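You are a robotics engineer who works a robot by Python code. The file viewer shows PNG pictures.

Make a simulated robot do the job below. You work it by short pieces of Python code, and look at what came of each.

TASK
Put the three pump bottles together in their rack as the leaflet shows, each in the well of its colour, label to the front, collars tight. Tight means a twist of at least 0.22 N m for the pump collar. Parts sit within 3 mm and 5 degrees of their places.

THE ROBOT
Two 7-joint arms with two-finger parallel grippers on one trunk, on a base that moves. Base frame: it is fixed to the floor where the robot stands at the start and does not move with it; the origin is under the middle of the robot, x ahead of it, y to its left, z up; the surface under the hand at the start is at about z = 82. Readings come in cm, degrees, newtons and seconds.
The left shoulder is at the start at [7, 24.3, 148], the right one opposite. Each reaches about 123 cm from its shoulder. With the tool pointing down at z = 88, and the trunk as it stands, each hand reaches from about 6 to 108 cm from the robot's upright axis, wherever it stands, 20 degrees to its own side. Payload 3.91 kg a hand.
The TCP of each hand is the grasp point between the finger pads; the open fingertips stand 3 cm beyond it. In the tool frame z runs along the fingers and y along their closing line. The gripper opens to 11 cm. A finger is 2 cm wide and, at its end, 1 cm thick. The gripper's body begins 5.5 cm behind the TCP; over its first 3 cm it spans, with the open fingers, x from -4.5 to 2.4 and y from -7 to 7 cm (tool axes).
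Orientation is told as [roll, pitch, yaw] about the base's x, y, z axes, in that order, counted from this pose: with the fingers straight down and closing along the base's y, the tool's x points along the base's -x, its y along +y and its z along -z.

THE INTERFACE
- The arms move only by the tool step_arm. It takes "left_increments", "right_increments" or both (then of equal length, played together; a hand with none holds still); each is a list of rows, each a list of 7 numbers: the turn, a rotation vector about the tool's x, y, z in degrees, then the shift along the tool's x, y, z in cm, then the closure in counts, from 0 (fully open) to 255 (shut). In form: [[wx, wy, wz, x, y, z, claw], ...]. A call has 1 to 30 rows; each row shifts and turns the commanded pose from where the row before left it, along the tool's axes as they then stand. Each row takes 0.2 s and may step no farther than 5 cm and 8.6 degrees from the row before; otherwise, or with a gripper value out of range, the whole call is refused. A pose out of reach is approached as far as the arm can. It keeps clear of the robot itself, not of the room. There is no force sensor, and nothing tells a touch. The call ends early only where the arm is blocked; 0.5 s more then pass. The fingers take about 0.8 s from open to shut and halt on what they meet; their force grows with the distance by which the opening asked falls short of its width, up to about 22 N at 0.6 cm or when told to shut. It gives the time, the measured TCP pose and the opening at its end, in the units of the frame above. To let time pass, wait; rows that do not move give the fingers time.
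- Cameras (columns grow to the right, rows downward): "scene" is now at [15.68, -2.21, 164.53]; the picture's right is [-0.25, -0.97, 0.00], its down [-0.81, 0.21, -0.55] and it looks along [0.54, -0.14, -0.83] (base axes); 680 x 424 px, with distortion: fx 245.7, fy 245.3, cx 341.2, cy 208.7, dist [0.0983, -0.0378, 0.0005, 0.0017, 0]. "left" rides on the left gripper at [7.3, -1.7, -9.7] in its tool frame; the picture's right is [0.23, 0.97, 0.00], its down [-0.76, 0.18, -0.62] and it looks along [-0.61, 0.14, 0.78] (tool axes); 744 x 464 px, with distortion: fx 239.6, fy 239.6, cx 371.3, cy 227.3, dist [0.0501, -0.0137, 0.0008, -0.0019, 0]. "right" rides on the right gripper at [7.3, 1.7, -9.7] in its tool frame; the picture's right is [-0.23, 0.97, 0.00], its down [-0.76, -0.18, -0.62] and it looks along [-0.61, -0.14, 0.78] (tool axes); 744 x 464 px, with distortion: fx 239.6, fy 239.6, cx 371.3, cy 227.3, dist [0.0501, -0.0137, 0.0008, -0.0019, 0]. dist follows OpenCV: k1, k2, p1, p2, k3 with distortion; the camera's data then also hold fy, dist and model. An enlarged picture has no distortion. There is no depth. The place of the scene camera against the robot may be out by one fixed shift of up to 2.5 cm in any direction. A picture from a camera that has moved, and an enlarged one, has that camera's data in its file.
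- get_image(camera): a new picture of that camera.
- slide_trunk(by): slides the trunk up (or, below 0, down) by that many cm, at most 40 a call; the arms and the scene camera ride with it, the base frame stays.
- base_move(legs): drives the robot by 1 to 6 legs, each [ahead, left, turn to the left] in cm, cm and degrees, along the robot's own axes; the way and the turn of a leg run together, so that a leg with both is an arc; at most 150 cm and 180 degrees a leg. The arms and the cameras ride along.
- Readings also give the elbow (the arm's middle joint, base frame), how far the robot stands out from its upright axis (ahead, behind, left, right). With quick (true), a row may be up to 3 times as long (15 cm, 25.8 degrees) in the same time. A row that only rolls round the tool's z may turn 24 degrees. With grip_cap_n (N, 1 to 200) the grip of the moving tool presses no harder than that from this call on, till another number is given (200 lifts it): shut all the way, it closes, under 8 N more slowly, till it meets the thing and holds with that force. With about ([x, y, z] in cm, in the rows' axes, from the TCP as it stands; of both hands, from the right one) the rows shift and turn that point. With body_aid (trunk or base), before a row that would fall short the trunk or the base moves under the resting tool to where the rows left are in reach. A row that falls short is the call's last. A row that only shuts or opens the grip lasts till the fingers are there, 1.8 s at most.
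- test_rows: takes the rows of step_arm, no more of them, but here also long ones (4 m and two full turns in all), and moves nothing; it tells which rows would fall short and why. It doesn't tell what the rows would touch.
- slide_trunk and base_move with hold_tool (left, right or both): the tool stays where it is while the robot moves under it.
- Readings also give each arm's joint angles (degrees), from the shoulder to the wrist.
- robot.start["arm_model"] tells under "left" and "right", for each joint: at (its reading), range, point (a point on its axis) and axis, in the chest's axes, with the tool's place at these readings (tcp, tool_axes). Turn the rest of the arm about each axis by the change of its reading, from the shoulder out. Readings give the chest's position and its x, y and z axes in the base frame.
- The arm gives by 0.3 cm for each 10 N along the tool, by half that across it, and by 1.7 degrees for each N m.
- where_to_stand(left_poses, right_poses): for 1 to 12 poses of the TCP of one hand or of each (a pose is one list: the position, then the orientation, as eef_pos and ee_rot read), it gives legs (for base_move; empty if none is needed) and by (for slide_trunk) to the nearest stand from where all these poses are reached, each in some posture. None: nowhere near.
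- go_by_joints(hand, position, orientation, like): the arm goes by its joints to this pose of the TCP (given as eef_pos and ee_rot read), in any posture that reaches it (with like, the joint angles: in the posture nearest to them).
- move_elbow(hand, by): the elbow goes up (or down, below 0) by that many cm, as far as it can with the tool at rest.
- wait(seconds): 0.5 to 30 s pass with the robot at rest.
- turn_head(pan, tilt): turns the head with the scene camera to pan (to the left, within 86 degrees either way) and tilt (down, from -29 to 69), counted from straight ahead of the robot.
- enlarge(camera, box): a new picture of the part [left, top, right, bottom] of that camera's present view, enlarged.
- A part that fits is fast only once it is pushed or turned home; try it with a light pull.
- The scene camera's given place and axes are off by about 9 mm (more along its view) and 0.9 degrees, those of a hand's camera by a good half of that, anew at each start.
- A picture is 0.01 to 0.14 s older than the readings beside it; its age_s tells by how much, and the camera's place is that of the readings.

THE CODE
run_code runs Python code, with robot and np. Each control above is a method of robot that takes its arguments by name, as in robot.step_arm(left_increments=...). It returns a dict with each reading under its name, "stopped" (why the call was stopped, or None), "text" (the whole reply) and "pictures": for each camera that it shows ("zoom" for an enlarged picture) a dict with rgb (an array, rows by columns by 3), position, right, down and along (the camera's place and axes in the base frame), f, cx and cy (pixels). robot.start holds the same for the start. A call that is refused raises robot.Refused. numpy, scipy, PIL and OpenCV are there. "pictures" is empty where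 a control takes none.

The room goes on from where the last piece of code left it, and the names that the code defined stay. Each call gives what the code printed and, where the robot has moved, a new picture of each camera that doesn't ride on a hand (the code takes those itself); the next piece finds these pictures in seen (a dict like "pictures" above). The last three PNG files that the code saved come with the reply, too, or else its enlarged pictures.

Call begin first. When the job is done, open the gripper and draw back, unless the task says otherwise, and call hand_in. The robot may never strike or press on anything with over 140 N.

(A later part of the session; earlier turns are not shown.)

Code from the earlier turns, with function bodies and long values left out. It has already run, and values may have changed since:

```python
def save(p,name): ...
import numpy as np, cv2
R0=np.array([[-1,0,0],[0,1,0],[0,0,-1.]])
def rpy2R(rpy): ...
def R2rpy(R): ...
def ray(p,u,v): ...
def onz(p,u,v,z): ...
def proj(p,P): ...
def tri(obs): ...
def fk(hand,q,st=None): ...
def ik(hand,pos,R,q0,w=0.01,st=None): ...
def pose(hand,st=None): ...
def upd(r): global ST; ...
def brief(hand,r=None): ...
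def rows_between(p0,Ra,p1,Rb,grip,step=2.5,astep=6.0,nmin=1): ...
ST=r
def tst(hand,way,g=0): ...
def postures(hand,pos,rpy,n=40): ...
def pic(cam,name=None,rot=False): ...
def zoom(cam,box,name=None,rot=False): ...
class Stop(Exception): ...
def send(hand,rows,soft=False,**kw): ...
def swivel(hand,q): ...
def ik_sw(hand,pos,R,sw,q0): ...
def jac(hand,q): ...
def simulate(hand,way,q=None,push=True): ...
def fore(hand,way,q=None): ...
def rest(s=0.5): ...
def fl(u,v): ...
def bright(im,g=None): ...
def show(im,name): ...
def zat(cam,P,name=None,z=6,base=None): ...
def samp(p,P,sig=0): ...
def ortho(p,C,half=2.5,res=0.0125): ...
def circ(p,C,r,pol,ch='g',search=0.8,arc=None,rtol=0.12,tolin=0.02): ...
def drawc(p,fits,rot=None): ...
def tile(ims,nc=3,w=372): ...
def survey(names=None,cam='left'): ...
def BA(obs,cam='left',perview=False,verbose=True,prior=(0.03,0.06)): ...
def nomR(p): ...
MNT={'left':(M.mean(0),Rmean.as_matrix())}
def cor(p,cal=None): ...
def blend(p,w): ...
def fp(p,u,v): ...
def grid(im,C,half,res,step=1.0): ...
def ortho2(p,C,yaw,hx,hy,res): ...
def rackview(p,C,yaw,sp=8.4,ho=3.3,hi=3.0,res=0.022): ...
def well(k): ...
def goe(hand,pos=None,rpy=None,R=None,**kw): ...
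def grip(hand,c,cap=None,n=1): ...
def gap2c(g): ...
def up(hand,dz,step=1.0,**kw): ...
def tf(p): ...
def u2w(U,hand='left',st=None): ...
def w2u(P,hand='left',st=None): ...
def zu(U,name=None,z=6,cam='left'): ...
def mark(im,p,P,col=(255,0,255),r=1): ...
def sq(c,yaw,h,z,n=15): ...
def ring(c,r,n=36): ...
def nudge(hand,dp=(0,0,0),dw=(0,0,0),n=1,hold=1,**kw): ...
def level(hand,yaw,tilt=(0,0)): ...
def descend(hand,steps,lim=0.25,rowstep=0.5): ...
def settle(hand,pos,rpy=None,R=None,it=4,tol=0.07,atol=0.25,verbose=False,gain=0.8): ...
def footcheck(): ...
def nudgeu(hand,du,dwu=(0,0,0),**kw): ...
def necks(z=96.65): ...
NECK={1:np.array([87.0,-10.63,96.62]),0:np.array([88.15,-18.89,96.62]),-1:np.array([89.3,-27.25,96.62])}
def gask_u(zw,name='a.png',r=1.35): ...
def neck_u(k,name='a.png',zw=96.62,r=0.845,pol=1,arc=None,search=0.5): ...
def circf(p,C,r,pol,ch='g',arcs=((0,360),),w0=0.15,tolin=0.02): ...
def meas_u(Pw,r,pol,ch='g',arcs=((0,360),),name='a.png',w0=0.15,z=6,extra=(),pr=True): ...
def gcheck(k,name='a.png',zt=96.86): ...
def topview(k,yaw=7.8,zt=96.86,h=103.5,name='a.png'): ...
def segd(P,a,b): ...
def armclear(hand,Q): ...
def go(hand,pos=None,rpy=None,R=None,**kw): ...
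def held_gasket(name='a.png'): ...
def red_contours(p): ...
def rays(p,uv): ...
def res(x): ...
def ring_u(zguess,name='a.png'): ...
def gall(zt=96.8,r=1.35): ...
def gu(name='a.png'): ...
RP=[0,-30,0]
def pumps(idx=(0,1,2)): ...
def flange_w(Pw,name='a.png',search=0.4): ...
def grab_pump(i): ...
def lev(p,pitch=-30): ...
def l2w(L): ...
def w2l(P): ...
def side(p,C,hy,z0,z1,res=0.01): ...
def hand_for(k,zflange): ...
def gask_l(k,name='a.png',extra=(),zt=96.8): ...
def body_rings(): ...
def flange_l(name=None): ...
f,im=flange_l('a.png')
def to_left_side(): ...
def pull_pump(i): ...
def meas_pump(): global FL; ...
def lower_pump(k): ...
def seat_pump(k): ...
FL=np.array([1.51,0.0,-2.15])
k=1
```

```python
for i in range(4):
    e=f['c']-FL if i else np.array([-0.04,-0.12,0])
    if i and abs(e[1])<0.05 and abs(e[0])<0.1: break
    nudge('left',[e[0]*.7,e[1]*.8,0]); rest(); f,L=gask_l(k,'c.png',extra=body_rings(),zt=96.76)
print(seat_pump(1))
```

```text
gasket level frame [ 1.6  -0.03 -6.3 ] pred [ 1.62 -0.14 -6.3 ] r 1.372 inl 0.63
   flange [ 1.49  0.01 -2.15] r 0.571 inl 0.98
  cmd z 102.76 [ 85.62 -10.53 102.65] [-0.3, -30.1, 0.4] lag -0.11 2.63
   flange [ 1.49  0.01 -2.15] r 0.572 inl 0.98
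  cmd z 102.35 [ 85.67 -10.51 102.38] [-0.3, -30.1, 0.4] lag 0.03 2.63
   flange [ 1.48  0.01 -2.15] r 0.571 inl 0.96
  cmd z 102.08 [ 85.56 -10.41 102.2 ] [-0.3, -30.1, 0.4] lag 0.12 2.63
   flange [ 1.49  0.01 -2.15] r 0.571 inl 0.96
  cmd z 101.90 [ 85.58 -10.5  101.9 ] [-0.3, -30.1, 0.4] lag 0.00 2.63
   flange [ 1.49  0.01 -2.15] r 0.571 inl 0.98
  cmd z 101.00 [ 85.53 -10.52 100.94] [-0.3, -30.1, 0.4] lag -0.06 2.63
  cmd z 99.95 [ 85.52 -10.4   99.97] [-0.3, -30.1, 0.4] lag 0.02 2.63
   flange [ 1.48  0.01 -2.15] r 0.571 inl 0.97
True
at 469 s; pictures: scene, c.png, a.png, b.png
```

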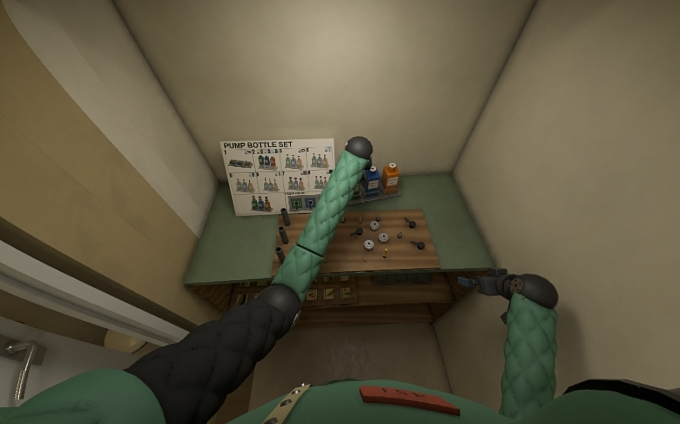

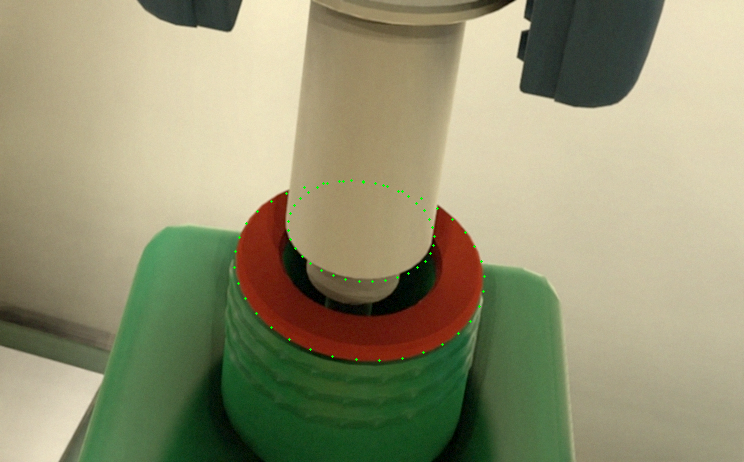

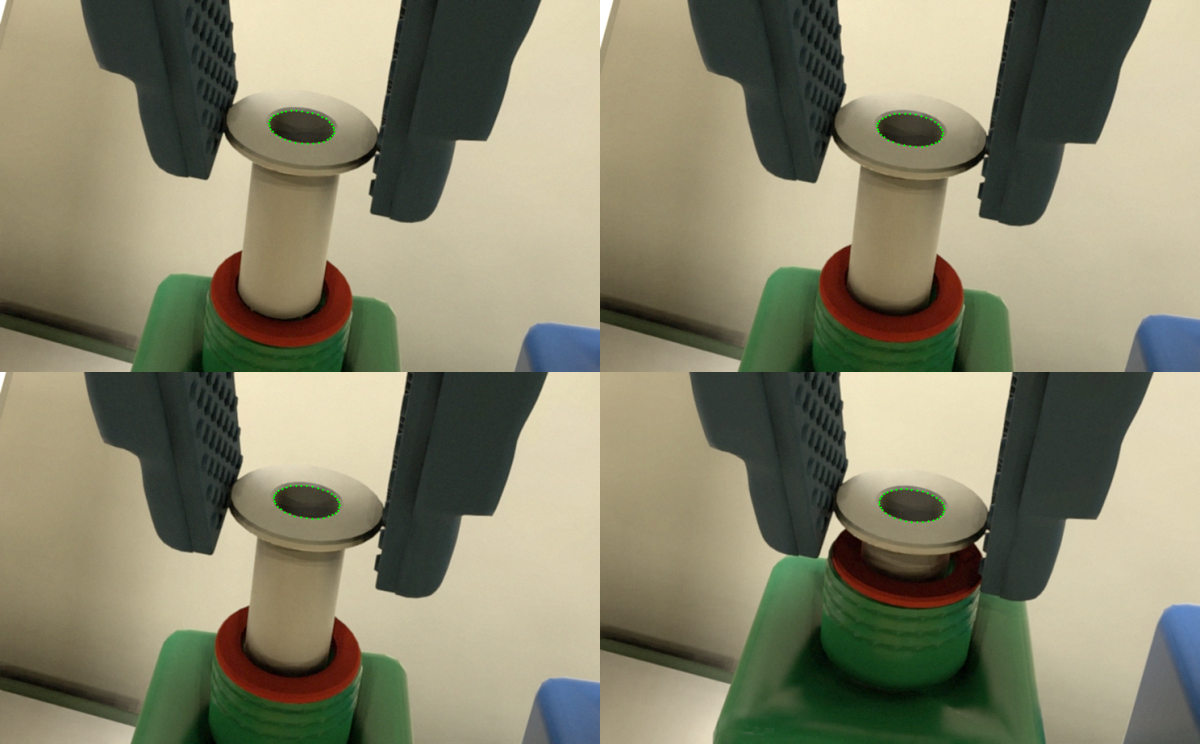

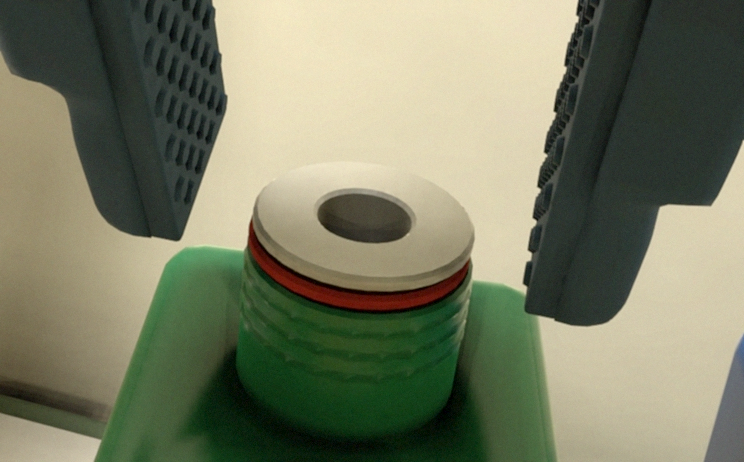

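```python
up('left',5,step=1); grip('left',gap2c(9))
goe('left',[84,-18,104],[0,-15,0])
upd(robot.move_elbow(hand='left',by=12)); brief('left')
FOB={k:[] for k in(1,0,-1)}
def fall(zt=97.06,r=0.57):
    rest();B=pic('left');ims=[]
    for k in(1,0,-1):
        C=np.r_[NECK[k][:2],zt];p=zat('left',C,None,z=6,base=B)
        if p is None: continue
        f=circ(p,C,r,1,'g',search=0.4,rtol=0.04); print(k,f['c'],'r %.3f inl %.2f'%(f['r'],f['inl']))
        if f['inl']>0.7: FOB[k].append((cor(p),*f['uv']))
        ims.append(drawc(p,[(f['c'],f['r'])])[:,140:604])
    return ims
a=fall()
goe('left',[89,-19,105],[0,0,7.8]); b=fall()
goe('left',[87,-21,105],[0,0,70]); c=fall()
goe('left',[87.5,-17,105],[0,0,-60]); d=fall()
show(tile(a+b+c+d,6,220),'a.png')
for k in FOB: print(k,*tri(FOB[k]))
```

```text
left t 470.5 pos [85.43, -10.5, 105.02] rot [-0.3, -30.1, 0.3] gap 3.82 elb [35.91, 14.22, 103.11] q [29.3, -8.9, -28.5, 86.6, -8.2, -89.9, 29.0] 
left t 472.9 pos [84.19, -17.87, 103.99] rot [-0.1, -15.1, -0.2] gap 9.01 elb [39.85, 10.21, 107.39] q [35.5, -13.0, -31.5, 76.0, 0.1, -99.5, 33.7] 
left t 474.6 pos [84.24, -17.86, 104.02] rot [0.0, -15.3, -0.2] gap 9.01 elb [52.9, 25.08, 118.97] q [56.2, 4.5, -68.2, 76.0, 38.7, -89.7, 61.4] 
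1 [ 87.06 -10.58  97.06] r 0.570 inl 0.73
0 [ 88.09 -18.86  97.06] r 0.569 inl 1.00
-1 [ 89.2  -27.13  97.06] r 0.570 inl 1.00
left t 476.9 pos [88.91, -19.16, 104.99] rot [-0.1, 0.0, 7.9] gap 9.01 elb [54.62, 18.5, 122.86] q [60.1, -2.8, -62.4, 57.7, 49.3, -94.9, 59.0] 
1 [ 87.12 -10.56  97.06] r 0.572 inl 1.00
0 [ 88.16 -18.86  97.06] r 0.572 inl 1.00
-1 [ 89.26 -27.14  97.06] r 0.573 inl 1.00
left t 480.6 pos [86.86, -20.8, 105.1] rot [0.4, 0.0, 70.1] gap 9.01 elb [52.08, 15.4, 119.32] q [54.9, -6.0, -53.8, 59.8, 39.4, -99.9, 119.3] 
1 [ 87.14 -10.52  97.06] r 0.568 inl 1.00
0 [ 88.18 -18.81  97.06] r 0.571 inl 1.00
-1 [ 89.3  -27.08  97.06] r 0.572 inl 1.00
left t 485.9 pos [87.58, -16.92, 105.11] rot [0.2, -0.2, -60.1] gap 9.01 elb [55.75, 22.84, 124.83] q [63.6, 2.4, -71.6, 63.2, 58.5, -91.6, -4.0] 
1 [ 87.22 -10.54  97.06] r 0.573 inl 1.00
0 [ 88.28 -18.85  97.06] r 0.574 inl 1.00
-1 [ 89.4  -27.15  97.06] r 0.573 inl 1.00
1 [ 87.16 -10.52  97.01] [0.05 0.03 0.04 0.08]
0 [ 88.2  -18.84  97.03] [0.06 0.03 0.05 0.09]
-1 [ 89.31 -27.13  97.03] [0.07 0.03 0.05 0.1 ]
at 486 s; pictures: scene, a.png
```

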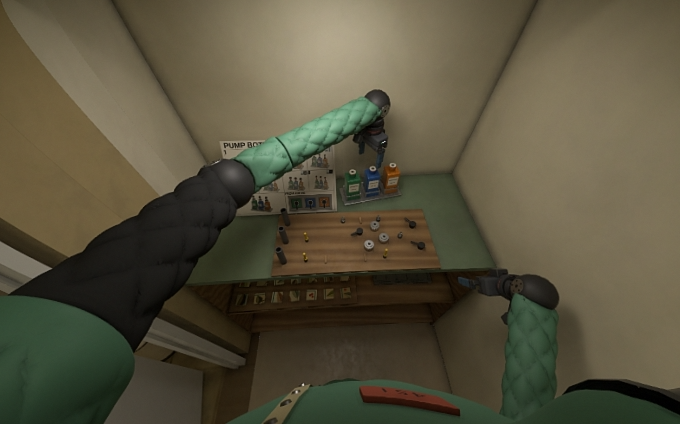

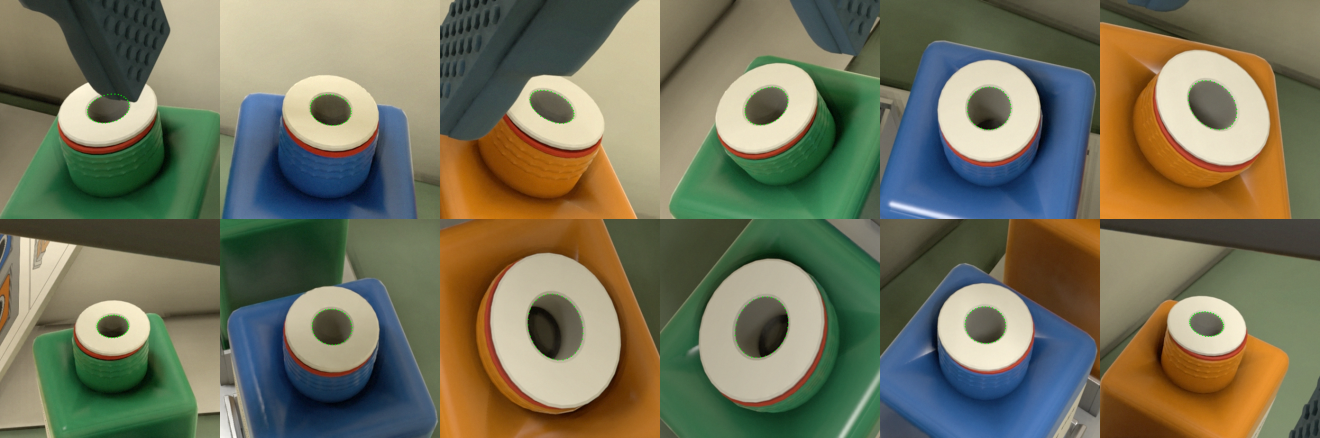

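```python
BORE={1:np.array([87.15,-10.54,97.03]),0:np.array([88.19,-18.84,97.03]),-1:np.array([89.3,-27.13,97.03])}
goe('left',[76,-18,102],[0,0,-30]); goe('left',[70,-17,94],[0,0,0]); rest(); SA=pic('left'); show(bright(SA['rgb'][::-1,::-1]),'a.png')
S2a=zat('left',[72.2,-19.6,85],'b.png',z=6)
goe('left',[70,-20,94],[0,0,-75]); rest(); SB=pic('left'); S2b=zat('left',[72.2,-19.6,85],'c.png',z=6)
```

```text
left t 488.0 pos [75.98, -18.05, 101.85] rot [0.1, -0.4, -29.9] gap 9.01 elb [51.58, 26.1, 117.41] q [54.4, 5.8, -69.7, 80.1, 51.7, -96.7, 35.5] 
left t 489.4 pos [69.85, -16.9, 94.22] rot [0.0, 0.4, -0.2] gap 9.01 elb [45.92, 27.24, 110.53] q [44.8, 7.0, -67.7, 84.3, 43.6, -96.7, 65.1] 
left t 493.0 pos [70.02, -20.04, 93.77] rot [0.1, 0.1, -74.9] gap 9.01 elb [51.39, 26.77, 116.94] q [54.6, 6.5, -81.3, 81.1, 54.3, -88.1, -2.4]
at 494 s; pictures: scene, a.png, b.png, c.png
```

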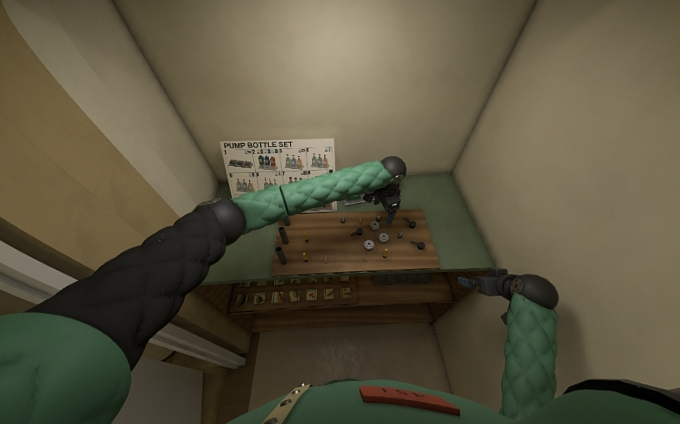

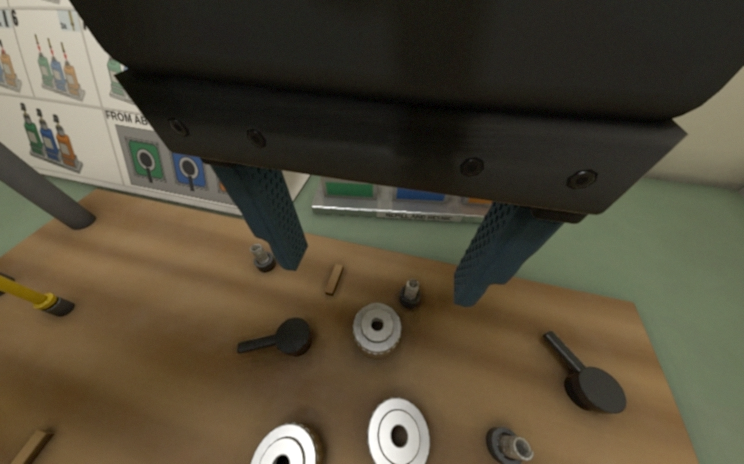

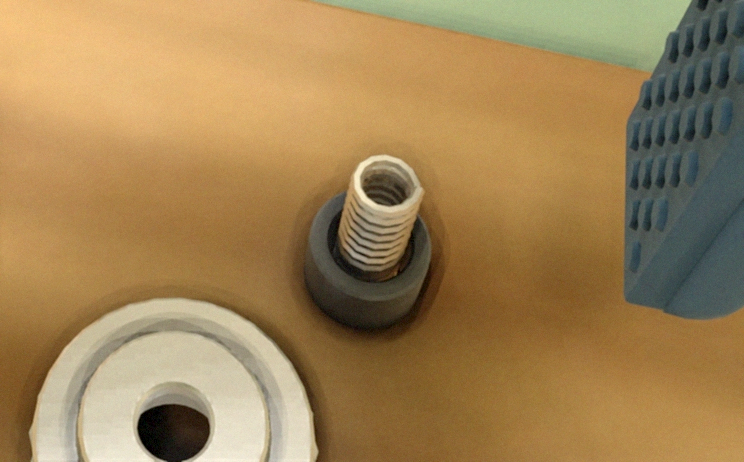

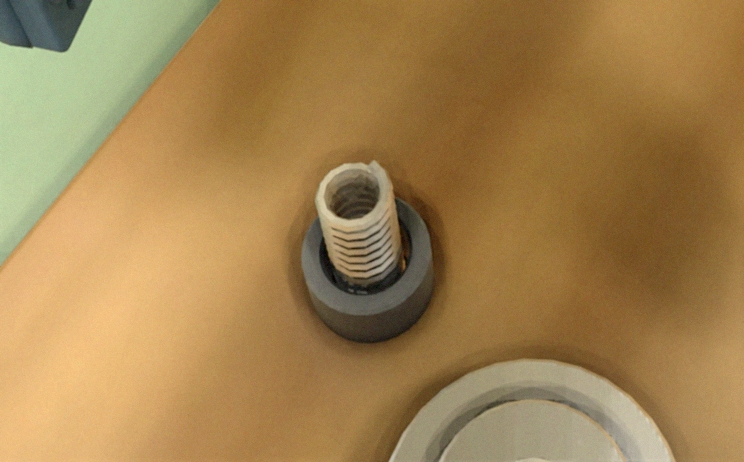

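```python
top,e=tri([fp(S2a,386,184),fp(S2b,353,193)]); print('top',top,e)
cup,e=tri([fp(S2a,369,244),fp(S2b,367,255)]); print('cup top',cup,e)
a=grid(ortho(S2a,top,1.3,0.005),top,1.3,0.005,0.5); b=grid(ortho(S2b,top,1.3,0.005),top,1.3,0.005,0.5)
show(np.hstack([a,b]),'a.png')
show(np.hstack([side(S2a,top,1.3,81.5,87.5,0.01),side(S2b,top,1.3,81.5,87.5,0.01)]),'b.png')
for uv in [(256,249),(518,450)]: print(onz(*fp(SA,*uv),top[2]))
```

```text
top [ 72.32 -19.57  86.22] [0.02 0.02]
cup top [ 72.3  -19.57  84.3 ] [0.04 0.04]
[72.69 -5.61 86.22]
[ 63.72 -26.17  86.22]
at 494 s; pictures: a.png, b.png
```

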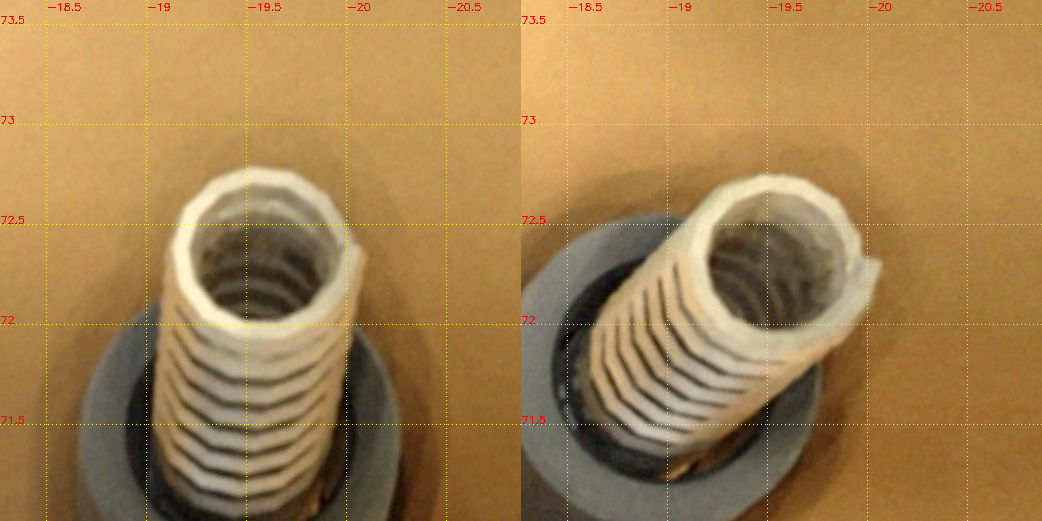

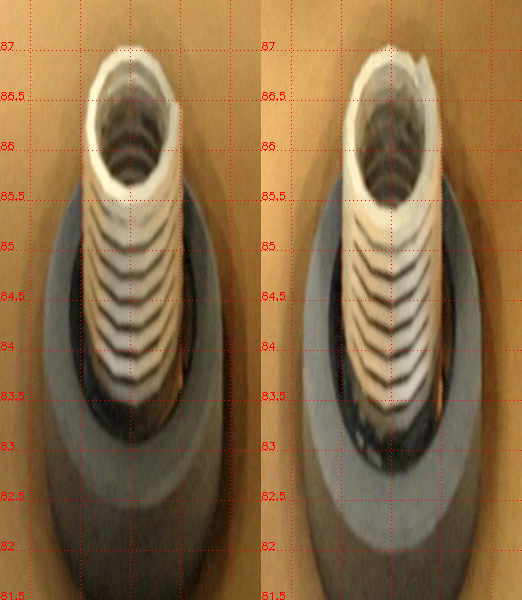

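```python
SPR=[np.array([72.32,-19.57,86.22]),np.array([63.72,-26.17,86.22]),np.array([72.69,-5.61,86.22])]
def spring_u(P,name='a.png'):
    U=w2u(P); p=zu(U-[0,0,0.5],None,z=6); T=tf(p); f=circ(T,U,0.355,1,'g',search=0.4,rtol=0.06,tolin=0.03)
    im=drawc(T,[(f['c'],f['r']),(f['c'],0.48)]); show(im,name); print('spring top, hand frame',f['c'],'pred',U,'r %.3f inl %.2f'%(f['r'],f['inl'])); return f
S=SPR[0]; YS=-31
goe('left',[S[0],S[1],92],[0,0,YS]); grip('left',gap2c(2.4))
goe('left',[S[0],S[1],89.8],[0,0,YS],step=1); print(settle('left',[S[0],S[1],89.8],[0,0,YS],it=1))
f=spring_u(S,'b.png')
nudgeu('left',[f['c'][0]*0.8,f['c'][1]*0.8,88.4-pose('left')[0][2]],n=3,hold=2); rest(); brief('left'); f=spring_u(S)
```

```text
left t 495.7 pos [72.53, -19.43, 92.07] rot [0.0, 0.0, -31.0] gap 9.01 elb [49.07, 25.43, 114.09] q [50.1, 4.9, -74.6, 76.8, 48.7, -89.9, 35.1] 
left t 500.3 pos [72.3, -19.68, 89.82] rot [0.2, -0.2, -31.1] gap 2.43 elb [48.47, 25.07, 113.22] q [49.0, 4.4, -75.1, 75.2, 47.4, -88.2, 34.6] 
(array([-0.08,  0.02,  0.11]), array([-0.29, -0.29,  0.1 ]))
spring top, hand frame [ 0.01  0.09 -3.47] pred [-0.05 -0.03 -3.47] r 0.344 inl 1.00
left t 503.3 pos [72.28, -19.62, 88.55] rot [0.1, 0.4, -31.1] gap 2.43 elb [48.46, 24.53, 112.79] q [48.6, 4.0, -75.1, 73.6, 47.4, -87.4, 33.8] 
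spring top, hand frame [ 0.01  0.1  -2.33] pred [ 0.02  0.06 -2.33] r 0.346 inl 1.00
at 503 s; pictures: scene, b.png, a.png
```

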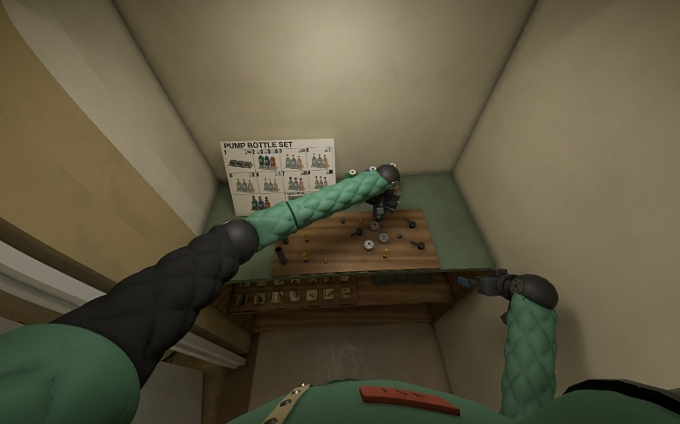

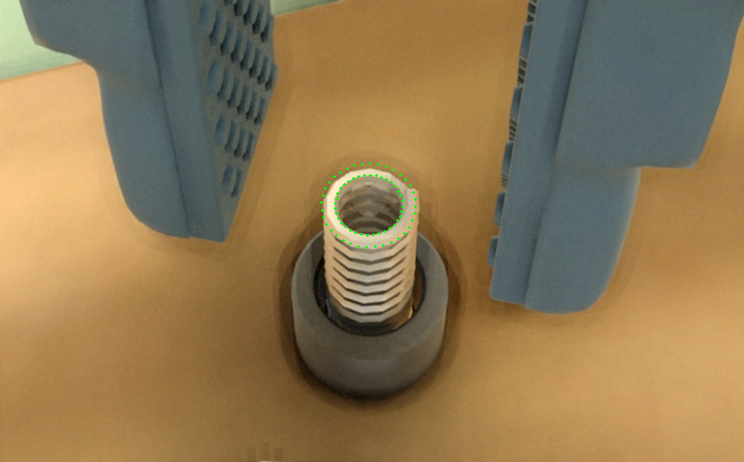

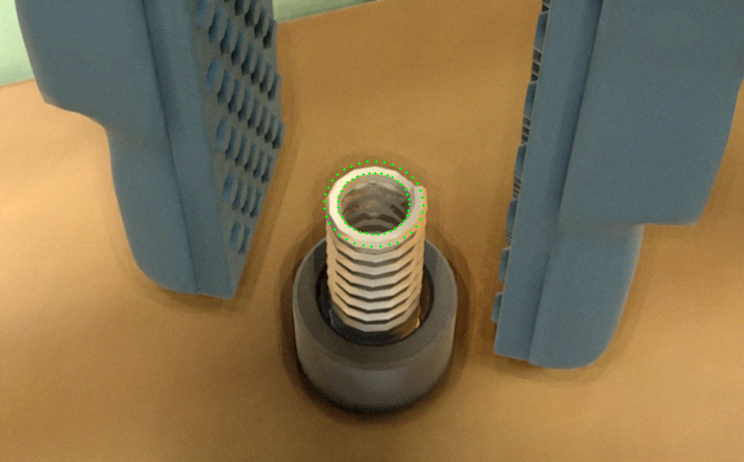

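```python
nudgeu('left',[0,0.07,-0.2],hold=2); rest(); f=spring_u(S,'c.png'); brief('left')
print(grip('left',255,cap=6)); rest(); brief('left'); f=spring_u(S,'b.png'); ZTOP=S[2]-pose('left')[0][2]
nudge('left',[0,0,2],n=5); nudge('left',[0,0,3],n=3); rest()
p=zu([0,0,-4],None,z=6); T=tf(p); f=circ(T,[0,0,ZTOP],0.345,1,'g',search=0.3,rtol=0.06,tolin=0.03); print(f['c'],f['r'],f['inl'])
show(np.hstack([bright(p['rgb'][::-1,::-1]),cv2.resize(side(T,f['c'],1.2,-6.8,-1.0,0.0125),(193,462))]),'a.png')
```

```text
spring top, hand frame [ 0.01  0.03 -2.1 ] pred [-0.01  0.05 -2.1 ] r 0.344 inl 1.00
left t 504.5 pos [72.31, -19.63, 88.32] rot [0.1, 0.4, -31.1] gap 2.43 elb [48.34, 24.53, 112.75] q [48.5, 4.0, -75.2, 73.4, 47.3, -87.2, 33.7] 
0.93
left t 506.6 pos [72.33, -19.62, 88.36] rot [-0.1, 0.1, -31.2] gap 0.93 elb [48.34, 24.53, 112.75] q [48.4, 4.1, -75.1, 73.5, 47.3, -87.1, 33.7] 
spring top, hand frame [-0.04 -0.01 -2.14] pred [-0.03  0.04 -2.14] r 0.340 inl 0.87
[-0.04 -0.01 -2.14] 0.33972168865508073 0.9
at 510 s; pictures: scene, c.png, b.png, a.png
```

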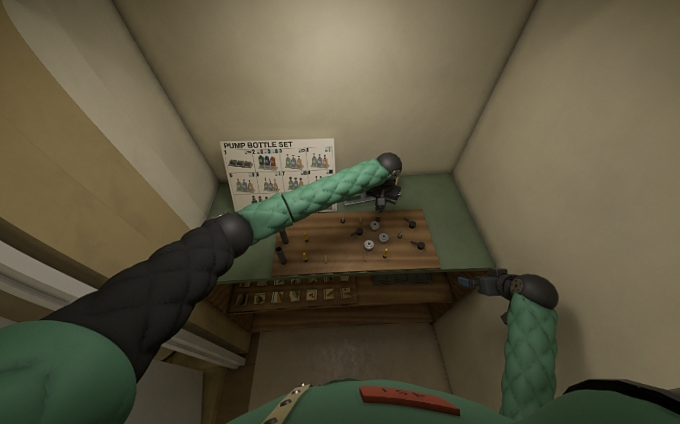

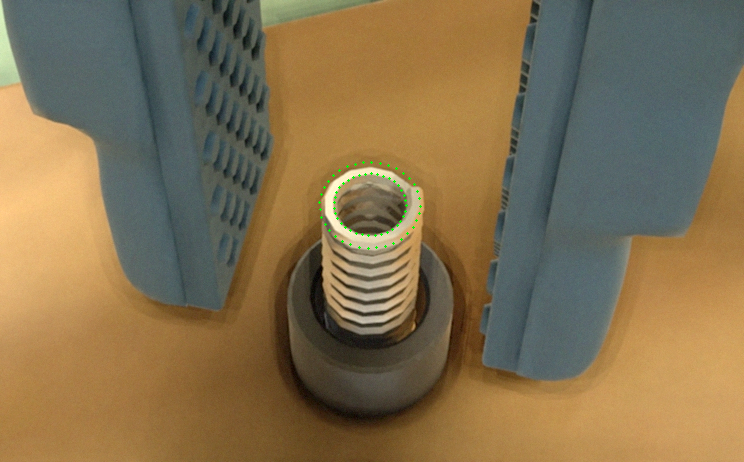

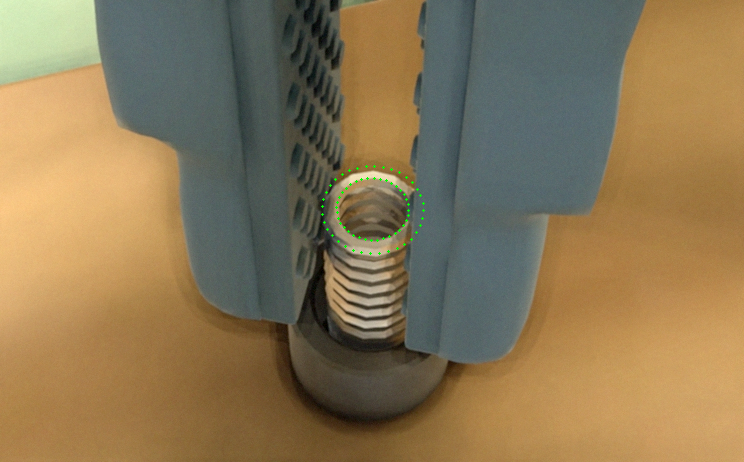

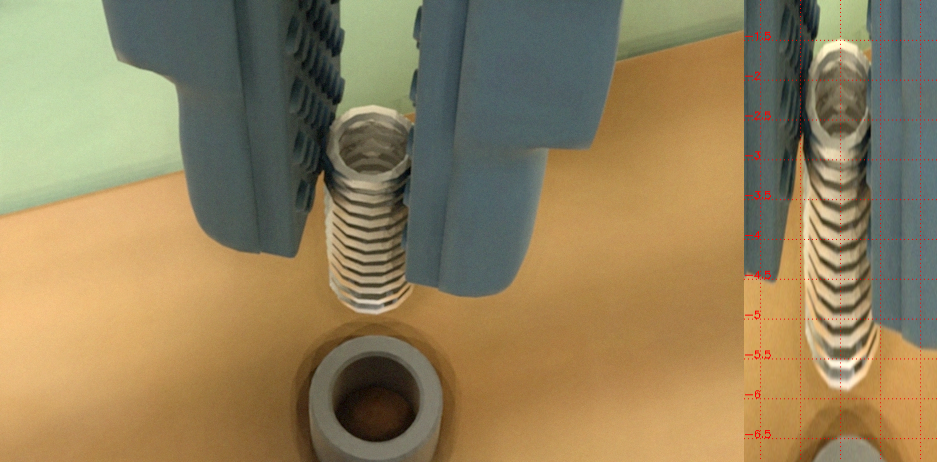

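```python
MNT['right']=(np.array([7.3,1.7,-9.75]),None)
pr=pic('right'); Rt=rpy2R(ST['right_ee_rot']); MNT['right']=(np.array([7.3,1.7,-9.75]),Rt.T@nomR(pr))
goe('left',[64,-32,95],[0,0,-70]); goe('left',[55,-44,92],[0,0,-90]); goe('left',[54,-45,90.5],[0,0,-90],step=1); rest()
pr=pic('right'); show(bright(pr['rgb'][::-1,::-1]),'b.png')
P=u2w([0,0,-3.5]); ps=zat('right',P,'a.png',z=6)
```

```text
left t 511.5 pos [63.97, -32.07, 95.12] rot [-0.1, 0.1, -69.6] gap 0.93 elb [50.31, 16.54, 116.58] q [53.6, -4.2, -82.6, 76.9, 52.2, -90.3, 8.8] 
left t 513.5 pos [54.89, -43.86, 91.86] rot [0.0, 0.1, -90.0] gap 0.93 elb [47.18, 6.12, 116.67] q [51.8, -16.0, -89.6, 68.0, 51.5, -86.4, -5.0] 
left t 514.3 pos [53.96, -45.13, 90.51] rot [0.1, 0.1, -90.0] gap 0.93 elb [45.9, 4.05, 116.17] q [50.8, -17.5, -90.2, 65.6, 50.8, -85.3, -5.2]
at 515 s; pictures: scene, b.png, a.png
```

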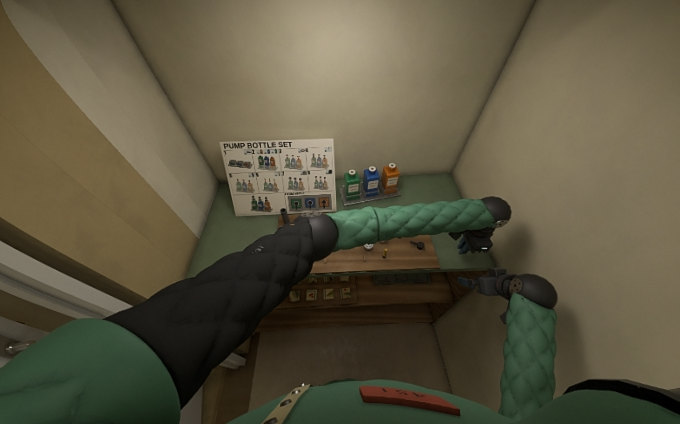

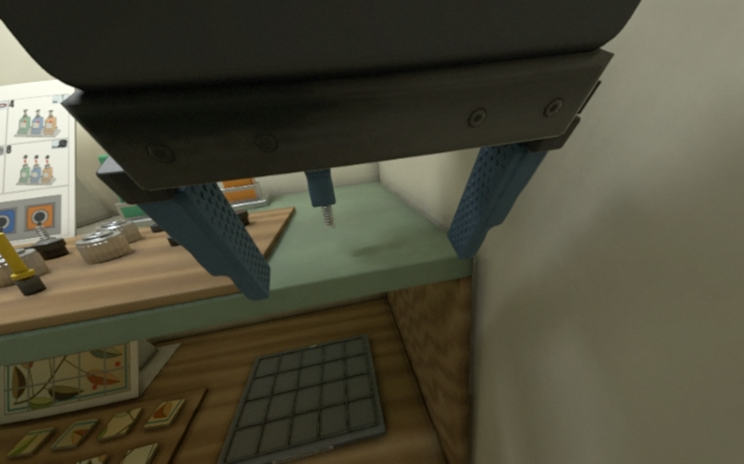

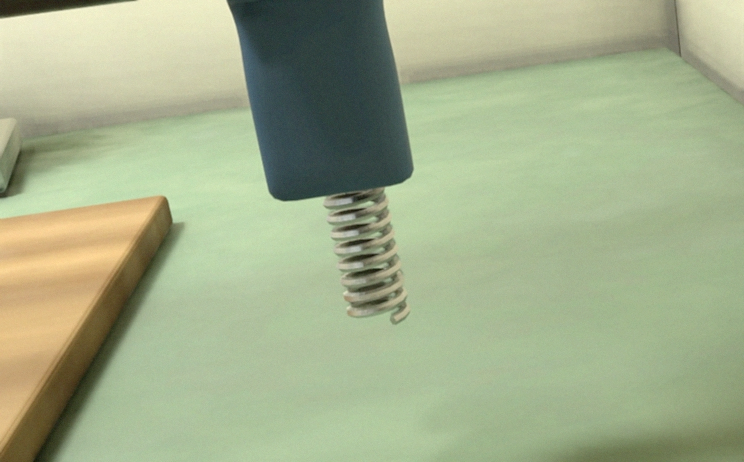

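```python
def sideview(U=(0,0,-3.5),hy=2.0,up_=2.0,dn=3.0,res=0.008,name='a.png',z=6):
    P=u2w(U); ps=zat('right',P,None,z=z); im=side(ps,P+[0,0,0],hy,P[2]-dn,P[2]+up_,res); show(im,name); print(P,cor(ps)['position']); return ps
sideview(); brief('left')
```

```text
[ 53.98 -45.11  87.05] [ 31.86 -45.49  92.78]
left t 514.8 pos [53.98, -45.11, 90.55] rot [0.0, 0.0, -90.0] gap 0.93 elb [45.9, 4.05, 116.17] q [50.9, -17.5, -90.2, 65.7, 50.8, -85.3, -5.2]
at 515 s; pictures: a.png
```

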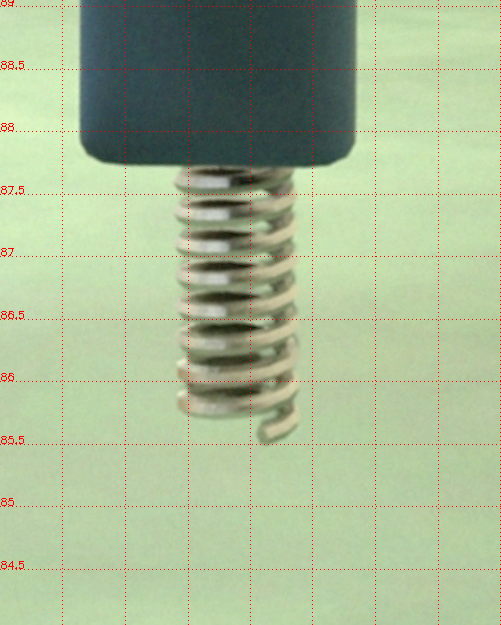

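```python
for s_ in SPR: s_[2]=85.88
TIP=np.array([0.16,0.0,-5.45]); YI=0
def over(k,gap,yaw=None,step=2.5):
    yaw=YI if yaw is None else yaw
    goe('left',BORE[k]+[0,0,gap]-rpy2R([0,0,yaw])@R0@TIP,[0,0,yaw],step=step); rest()
def bore_u(k,name='a.png',arcs=((0,360),),rt=0.48):
    U=w2u(BORE[k]); p=zu(U+[0,0,0.5],None,z=6); T=tf(p)
    f=circf(T,U,0.571,1,'g',arcs=arcs,w0=0.2); f2=circf(T,f['c']-[0,0,0.05],1.35,-1,'g',arcs=((60,300),),w0=0.1)
    show(drawc(T,[(f['c'],0.571),(TIP,rt)]),name); e=f['c']-TIP
    print('bore',f['c'],'inl %.2f'%f['inl'],'rim',f2['c'][:2],'inl %.2f'%f2['inl'],'pred',U[:2],'ERR',e); return e
goe('left',[58,-40,96],[0,0,-80]); goe('left',[76,-28,105.5],[0,0,-20])
k=-1; over(k,2.5); e=bore_u(k,'b.png',arcs=((70,290),))
nudgeu('left',[e[0]*.8,e[1]*.8,-1.9],n=3,hold=2); rest(); e=bore_u(k,'a.png',arcs=((100,260),))
```

```text
left t 516.1 pos [58.13, -39.94, 95.94] rot [-0.1, -0.2, -80.2] gap 0.93 elb [49.18, 10.0, 117.09] q [53.6, -11.4, -85.8, 74.1, 52.3, -90.2, 3.8] 
left t 518.7 pos [76.07, -28.0, 105.54] rot [0.1, -0.1, -19.7] gap 0.93 elb [52.41, 16.71, 119.61] q [56.6, -4.4, -68.4, 71.7, 50.0, -98.6, 46.5] 
left t 520.4 pos [89.0, -27.26, 105.03] rot [0.1, 0.0, -0.6] gap 0.93 elb [54.3, 9.65, 125.37] q [62.3, -12.0, -62.4, 45.8, 47.5, -91.8, 49.4] 
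bore [ 0.28  0.01 -8.01] inl 1.00 rim [0.27 0.01] inl 0.94 pred [0.32 0.11] ERR [ 0.12  0.01 -2.56]
bore [ 0.16  0.13 -6.12] inl 1.00 rim [0.15 0.13] inl 0.91 pred [0.09 0.14] ERR [-0.    0.13 -0.67]
at 522 s; pictures: scene, b.png, a.png
```

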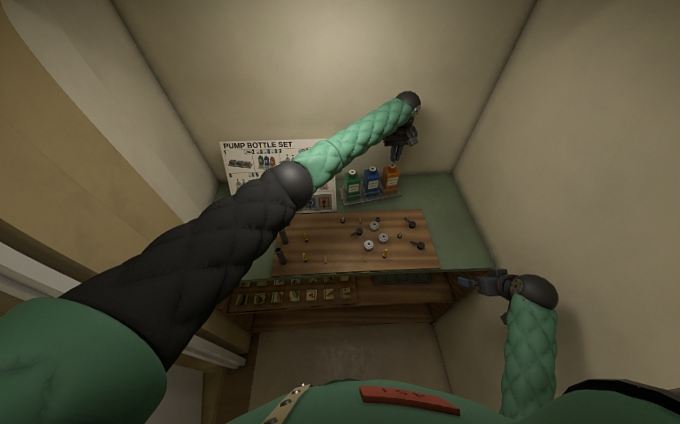

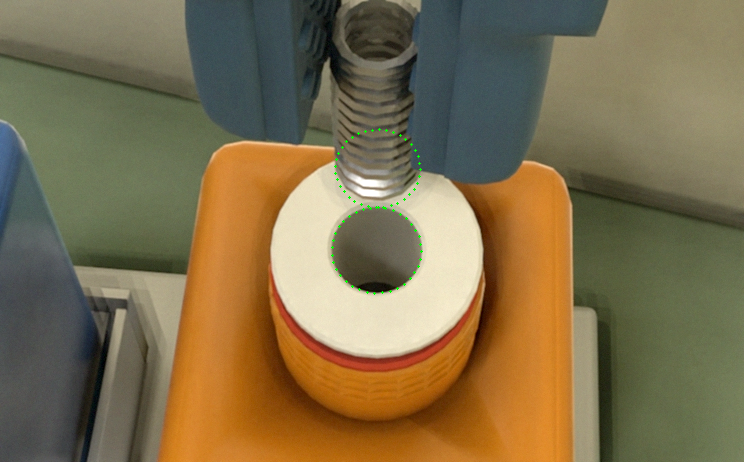

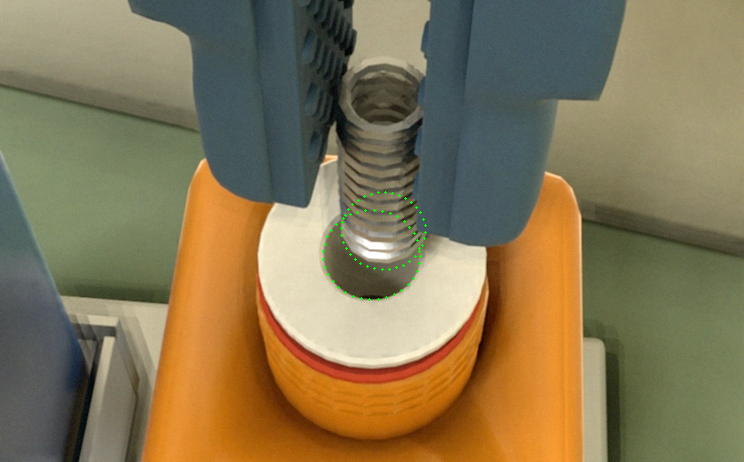

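```python
TIP=np.array([0.16,0.02,-5.45])
def align(k,gap,tol=0.055,it=6,arcs=((110,250),),rt=0.48):
    for i in range(it):
        e=bore_u(k,'a.png',arcs=arcs,rt=rt)
        dz=e[2]+gap
        if np.abs(e[:2]).max()<tol and abs(dz)<0.15: return True
        nudgeu('left',[e[0]*.7*(abs(e[0])>0.03),e[1]*.7*(abs(e[1])>0.03),dz*0.8*(abs(dz)>0.08)],hold=1); rest()
    return False
def top_u(z=-2.45):
    p=zu([0.1,0,-4.0],None,z=6); T=tf(p); f=circ(T,[0.14,0,z],0.35,1,'g',search=0.3,rtol=0.06,tolin=0.03); print('    top',f['c'],'%.2f'%f['inl']); return f['c'],bright(p['rgb'][::-1,::-1])
print(align(k,0.25))
c0,_=top_u(); ims=[]
for i in range(4):
    c=descend('left',[0.25],lim=0.25); c1,im=top_u(); ims.append(im)
    if c or np.abs(c1-c0).max()>0.06: print('RESIST'); break
show(tile(ims,2,600),'b.png')
```

```text
bore [ 0.16  0.13 -6.12] inl 1.00 rim [0.15 0.13] inl 0.91 pred [0.09 0.14] ERR [-0.    0.11 -0.67]
bore [ 0.07  0.04 -5.68] inl 0.91 rim [0.08 0.04] inl 0.86 pred [0.11 0.03] ERR [-0.09  0.02 -0.23]
bore [ 0.24  0.06 -5.75] inl 0.72 rim [0.24 0.05] inl 0.81 pred [0.14 0.03] ERR [ 0.08  0.04 -0.3 ]
bore [ 0.12 -0.02 -5.65] inl 0.85 rim [ 0.13 -0.03] inl 0.85 pred [ 0.12 -0.08] ERR [-0.04 -0.04 -0.2 ]
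True
    top [ 0.14  0.03 -2.45] 0.96
  cmd z 102.43 [ 89.18 -27.1  102.56] [0.4, 0.0, -0.1] lag 0.13 0.93
    top [ 0.15  0.03 -2.45] 0.94
  cmd z 102.31 [ 89.07 -27.15 102.3 ] [0.4, 0.0, -0.1] lag -0.01 0.93
    top [ 0.14  0.03 -2.45] 0.93
  cmd z 102.05 [ 89.07 -27.1  102.12] [0.4, 0.0, -0.1] lag 0.07 0.93
    top [ 0.14  0.03 -2.45] 0.93
  cmd z 101.87 [ 89.08 -27.23 101.84] [0.4, 0.0, -0.1] lag -0.03 0.93
    top [ 0.14  0.03 -2.45] 0.97
at 529 s; pictures: scene, a.png, b.png
```

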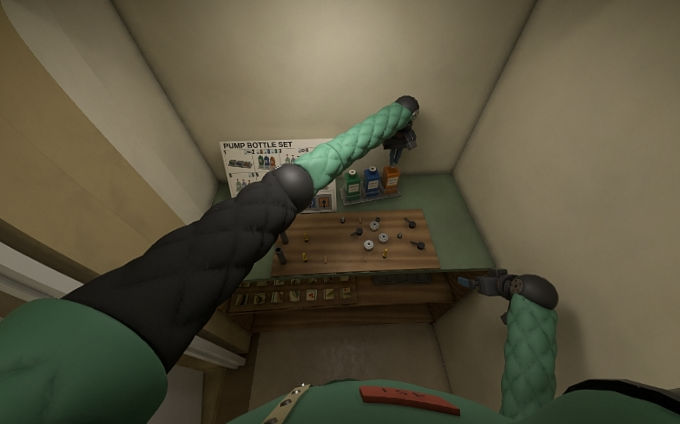

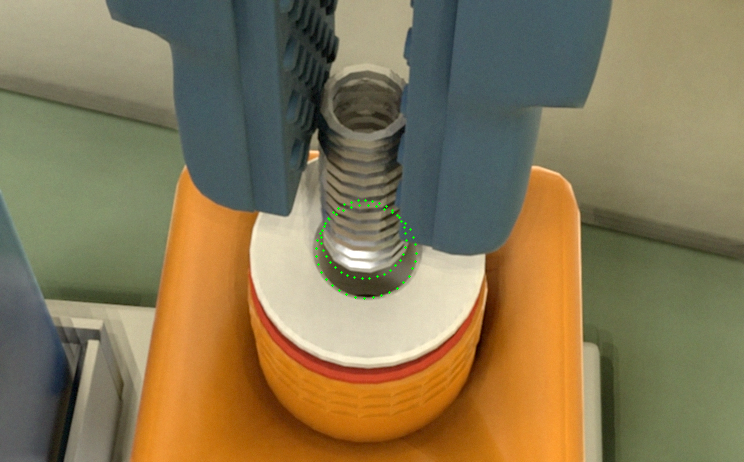

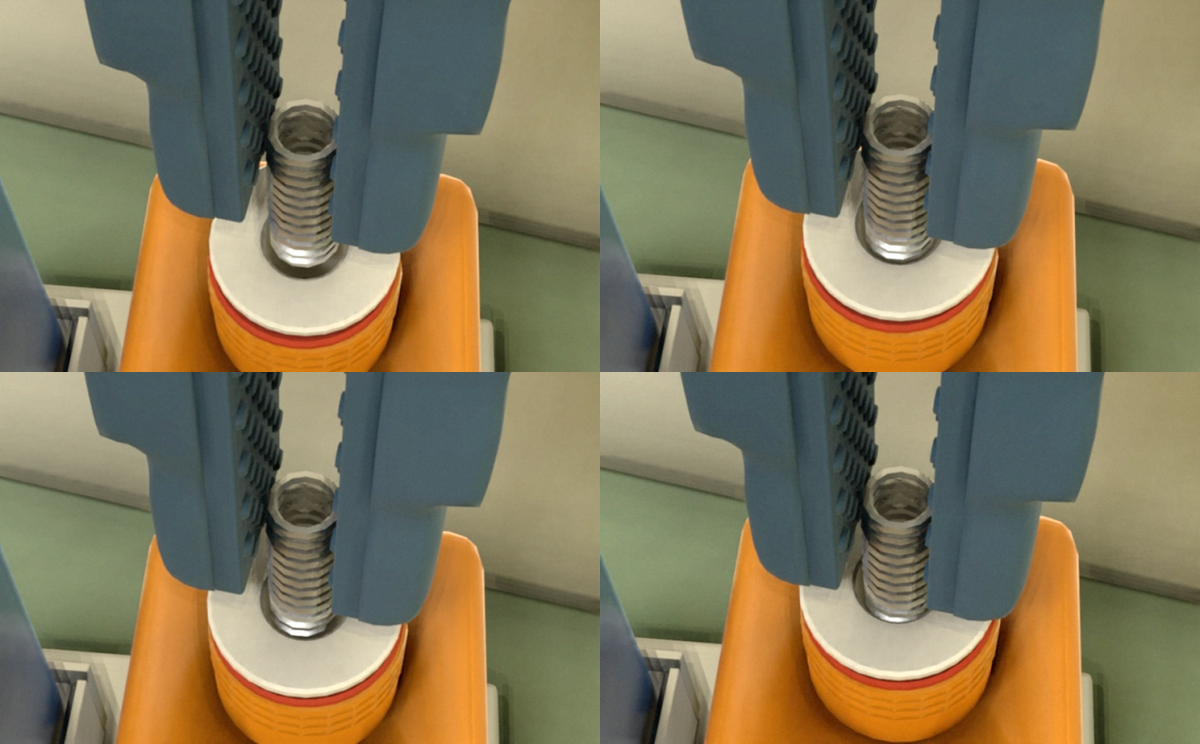

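```python
def finish_spring(k):
    z=pose('left')[0][2]; d=z-100.25
    c=descend('left',[d/2,d/2],lim=0.3,rowstep=0.4); c1,im=top_u(); show(im,'a.png')
    assert not c
    grip('left',gap2c(3.0)); rest(1.0); zat('left',BORE[k],'b.png',z=6)
    up('left',3,step=1)
    goe('left',BORE[k]+[3.5,0,6.5],[0,0,0],quiet=True); rest(); zat('left',BORE[k],'c.png',z=6)
finish_spring(-1)
```

```text
cmd z 101.05 [ 89.25 -27.11 100.94] [0.4, 0.0, -0.1] lag -0.11 0.93
  cmd z 100.25 [ 89.07 -27.25 100.12] [0.4, 0.0, -0.1] lag -0.13 0.93
    top [ 0.14  0.03 -2.45] 0.90
left t 533.4 pos [89.18, -27.08, 103.25] rot [0.4, 0.0, -0.1] gap 3.02 elb [53.85, 9.3, 124.94] q [62.0, -12.5, -63.2, 43.8, 47.6, -90.3, 49.3]
at 536 s; pictures: scene, a.png, b.png, c.png
```

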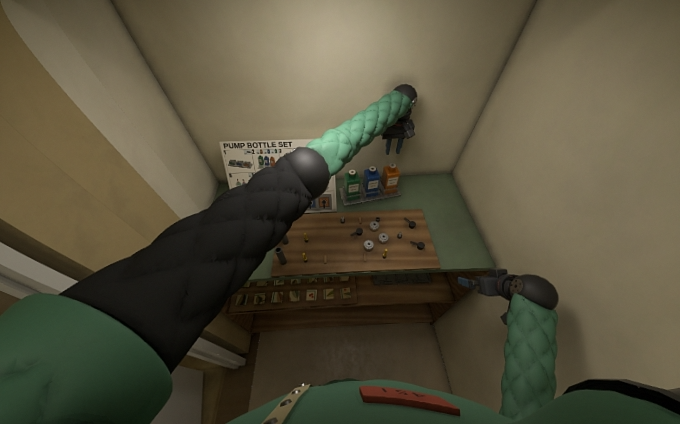

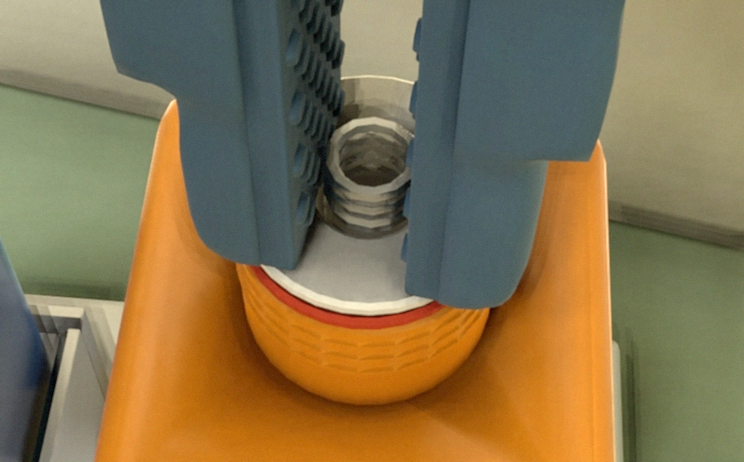

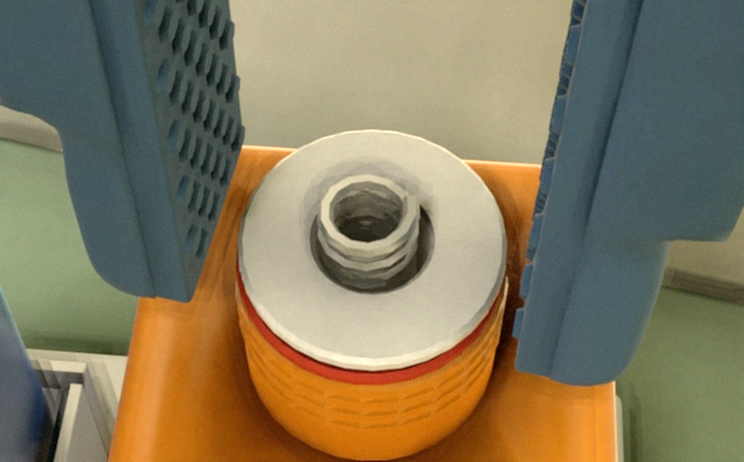

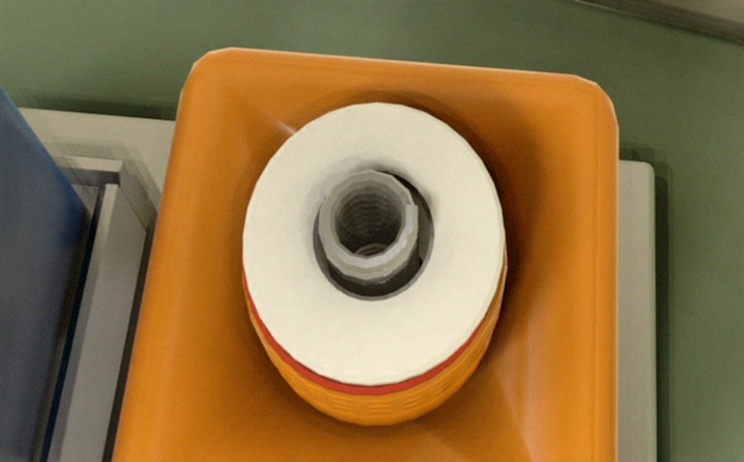

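```python
print(ST['stands out'])
grip('left',gap2c(7))
goe('left',[89,-24,105],[0,0,-20]); goe('left',[88.3,-24.0,105],[0,0,-82]); rest()
p=zat('left',BORE[0],None,z=6); print(cor(p)['position'])
ims=[grid(ortho(p,BORE[0]-[0,0,d],0.9,0.005),BORE[0],0.9,0.005,0.5) for d in(0,2.2,2.6,3.0)]
for im in ims: cv2.circle(im,(180,180),114,(0,255,0),1)
show(np.hstack(ims),'a.png')
p=zat('left',BORE[-1],'b.png',z=6)
```

```text
[98.6, 27.0, 32.3, 54.2]
left t 539.1 pos [89.31, -23.9, 104.95] rot [-0.2, 0.5, -19.9] gap 7.01 elb [54.71, 13.41, 125.17] q [62.5, -7.9, -64.7, 50.3, 51.0, -92.3, 31.0] 
left t 541.5 pos [88.09, -24.16, 105.05] rot [0.4, 0.1, -82.0] gap 7.01 elb [55.84, 15.15, 126.37] q [64.8, -5.8, -71.8, 53.4, 57.1, -89.9, -27.0] 
[ 85.64 -17.38 114.58]
at 542 s; pictures: scene, a.png, b.png
```

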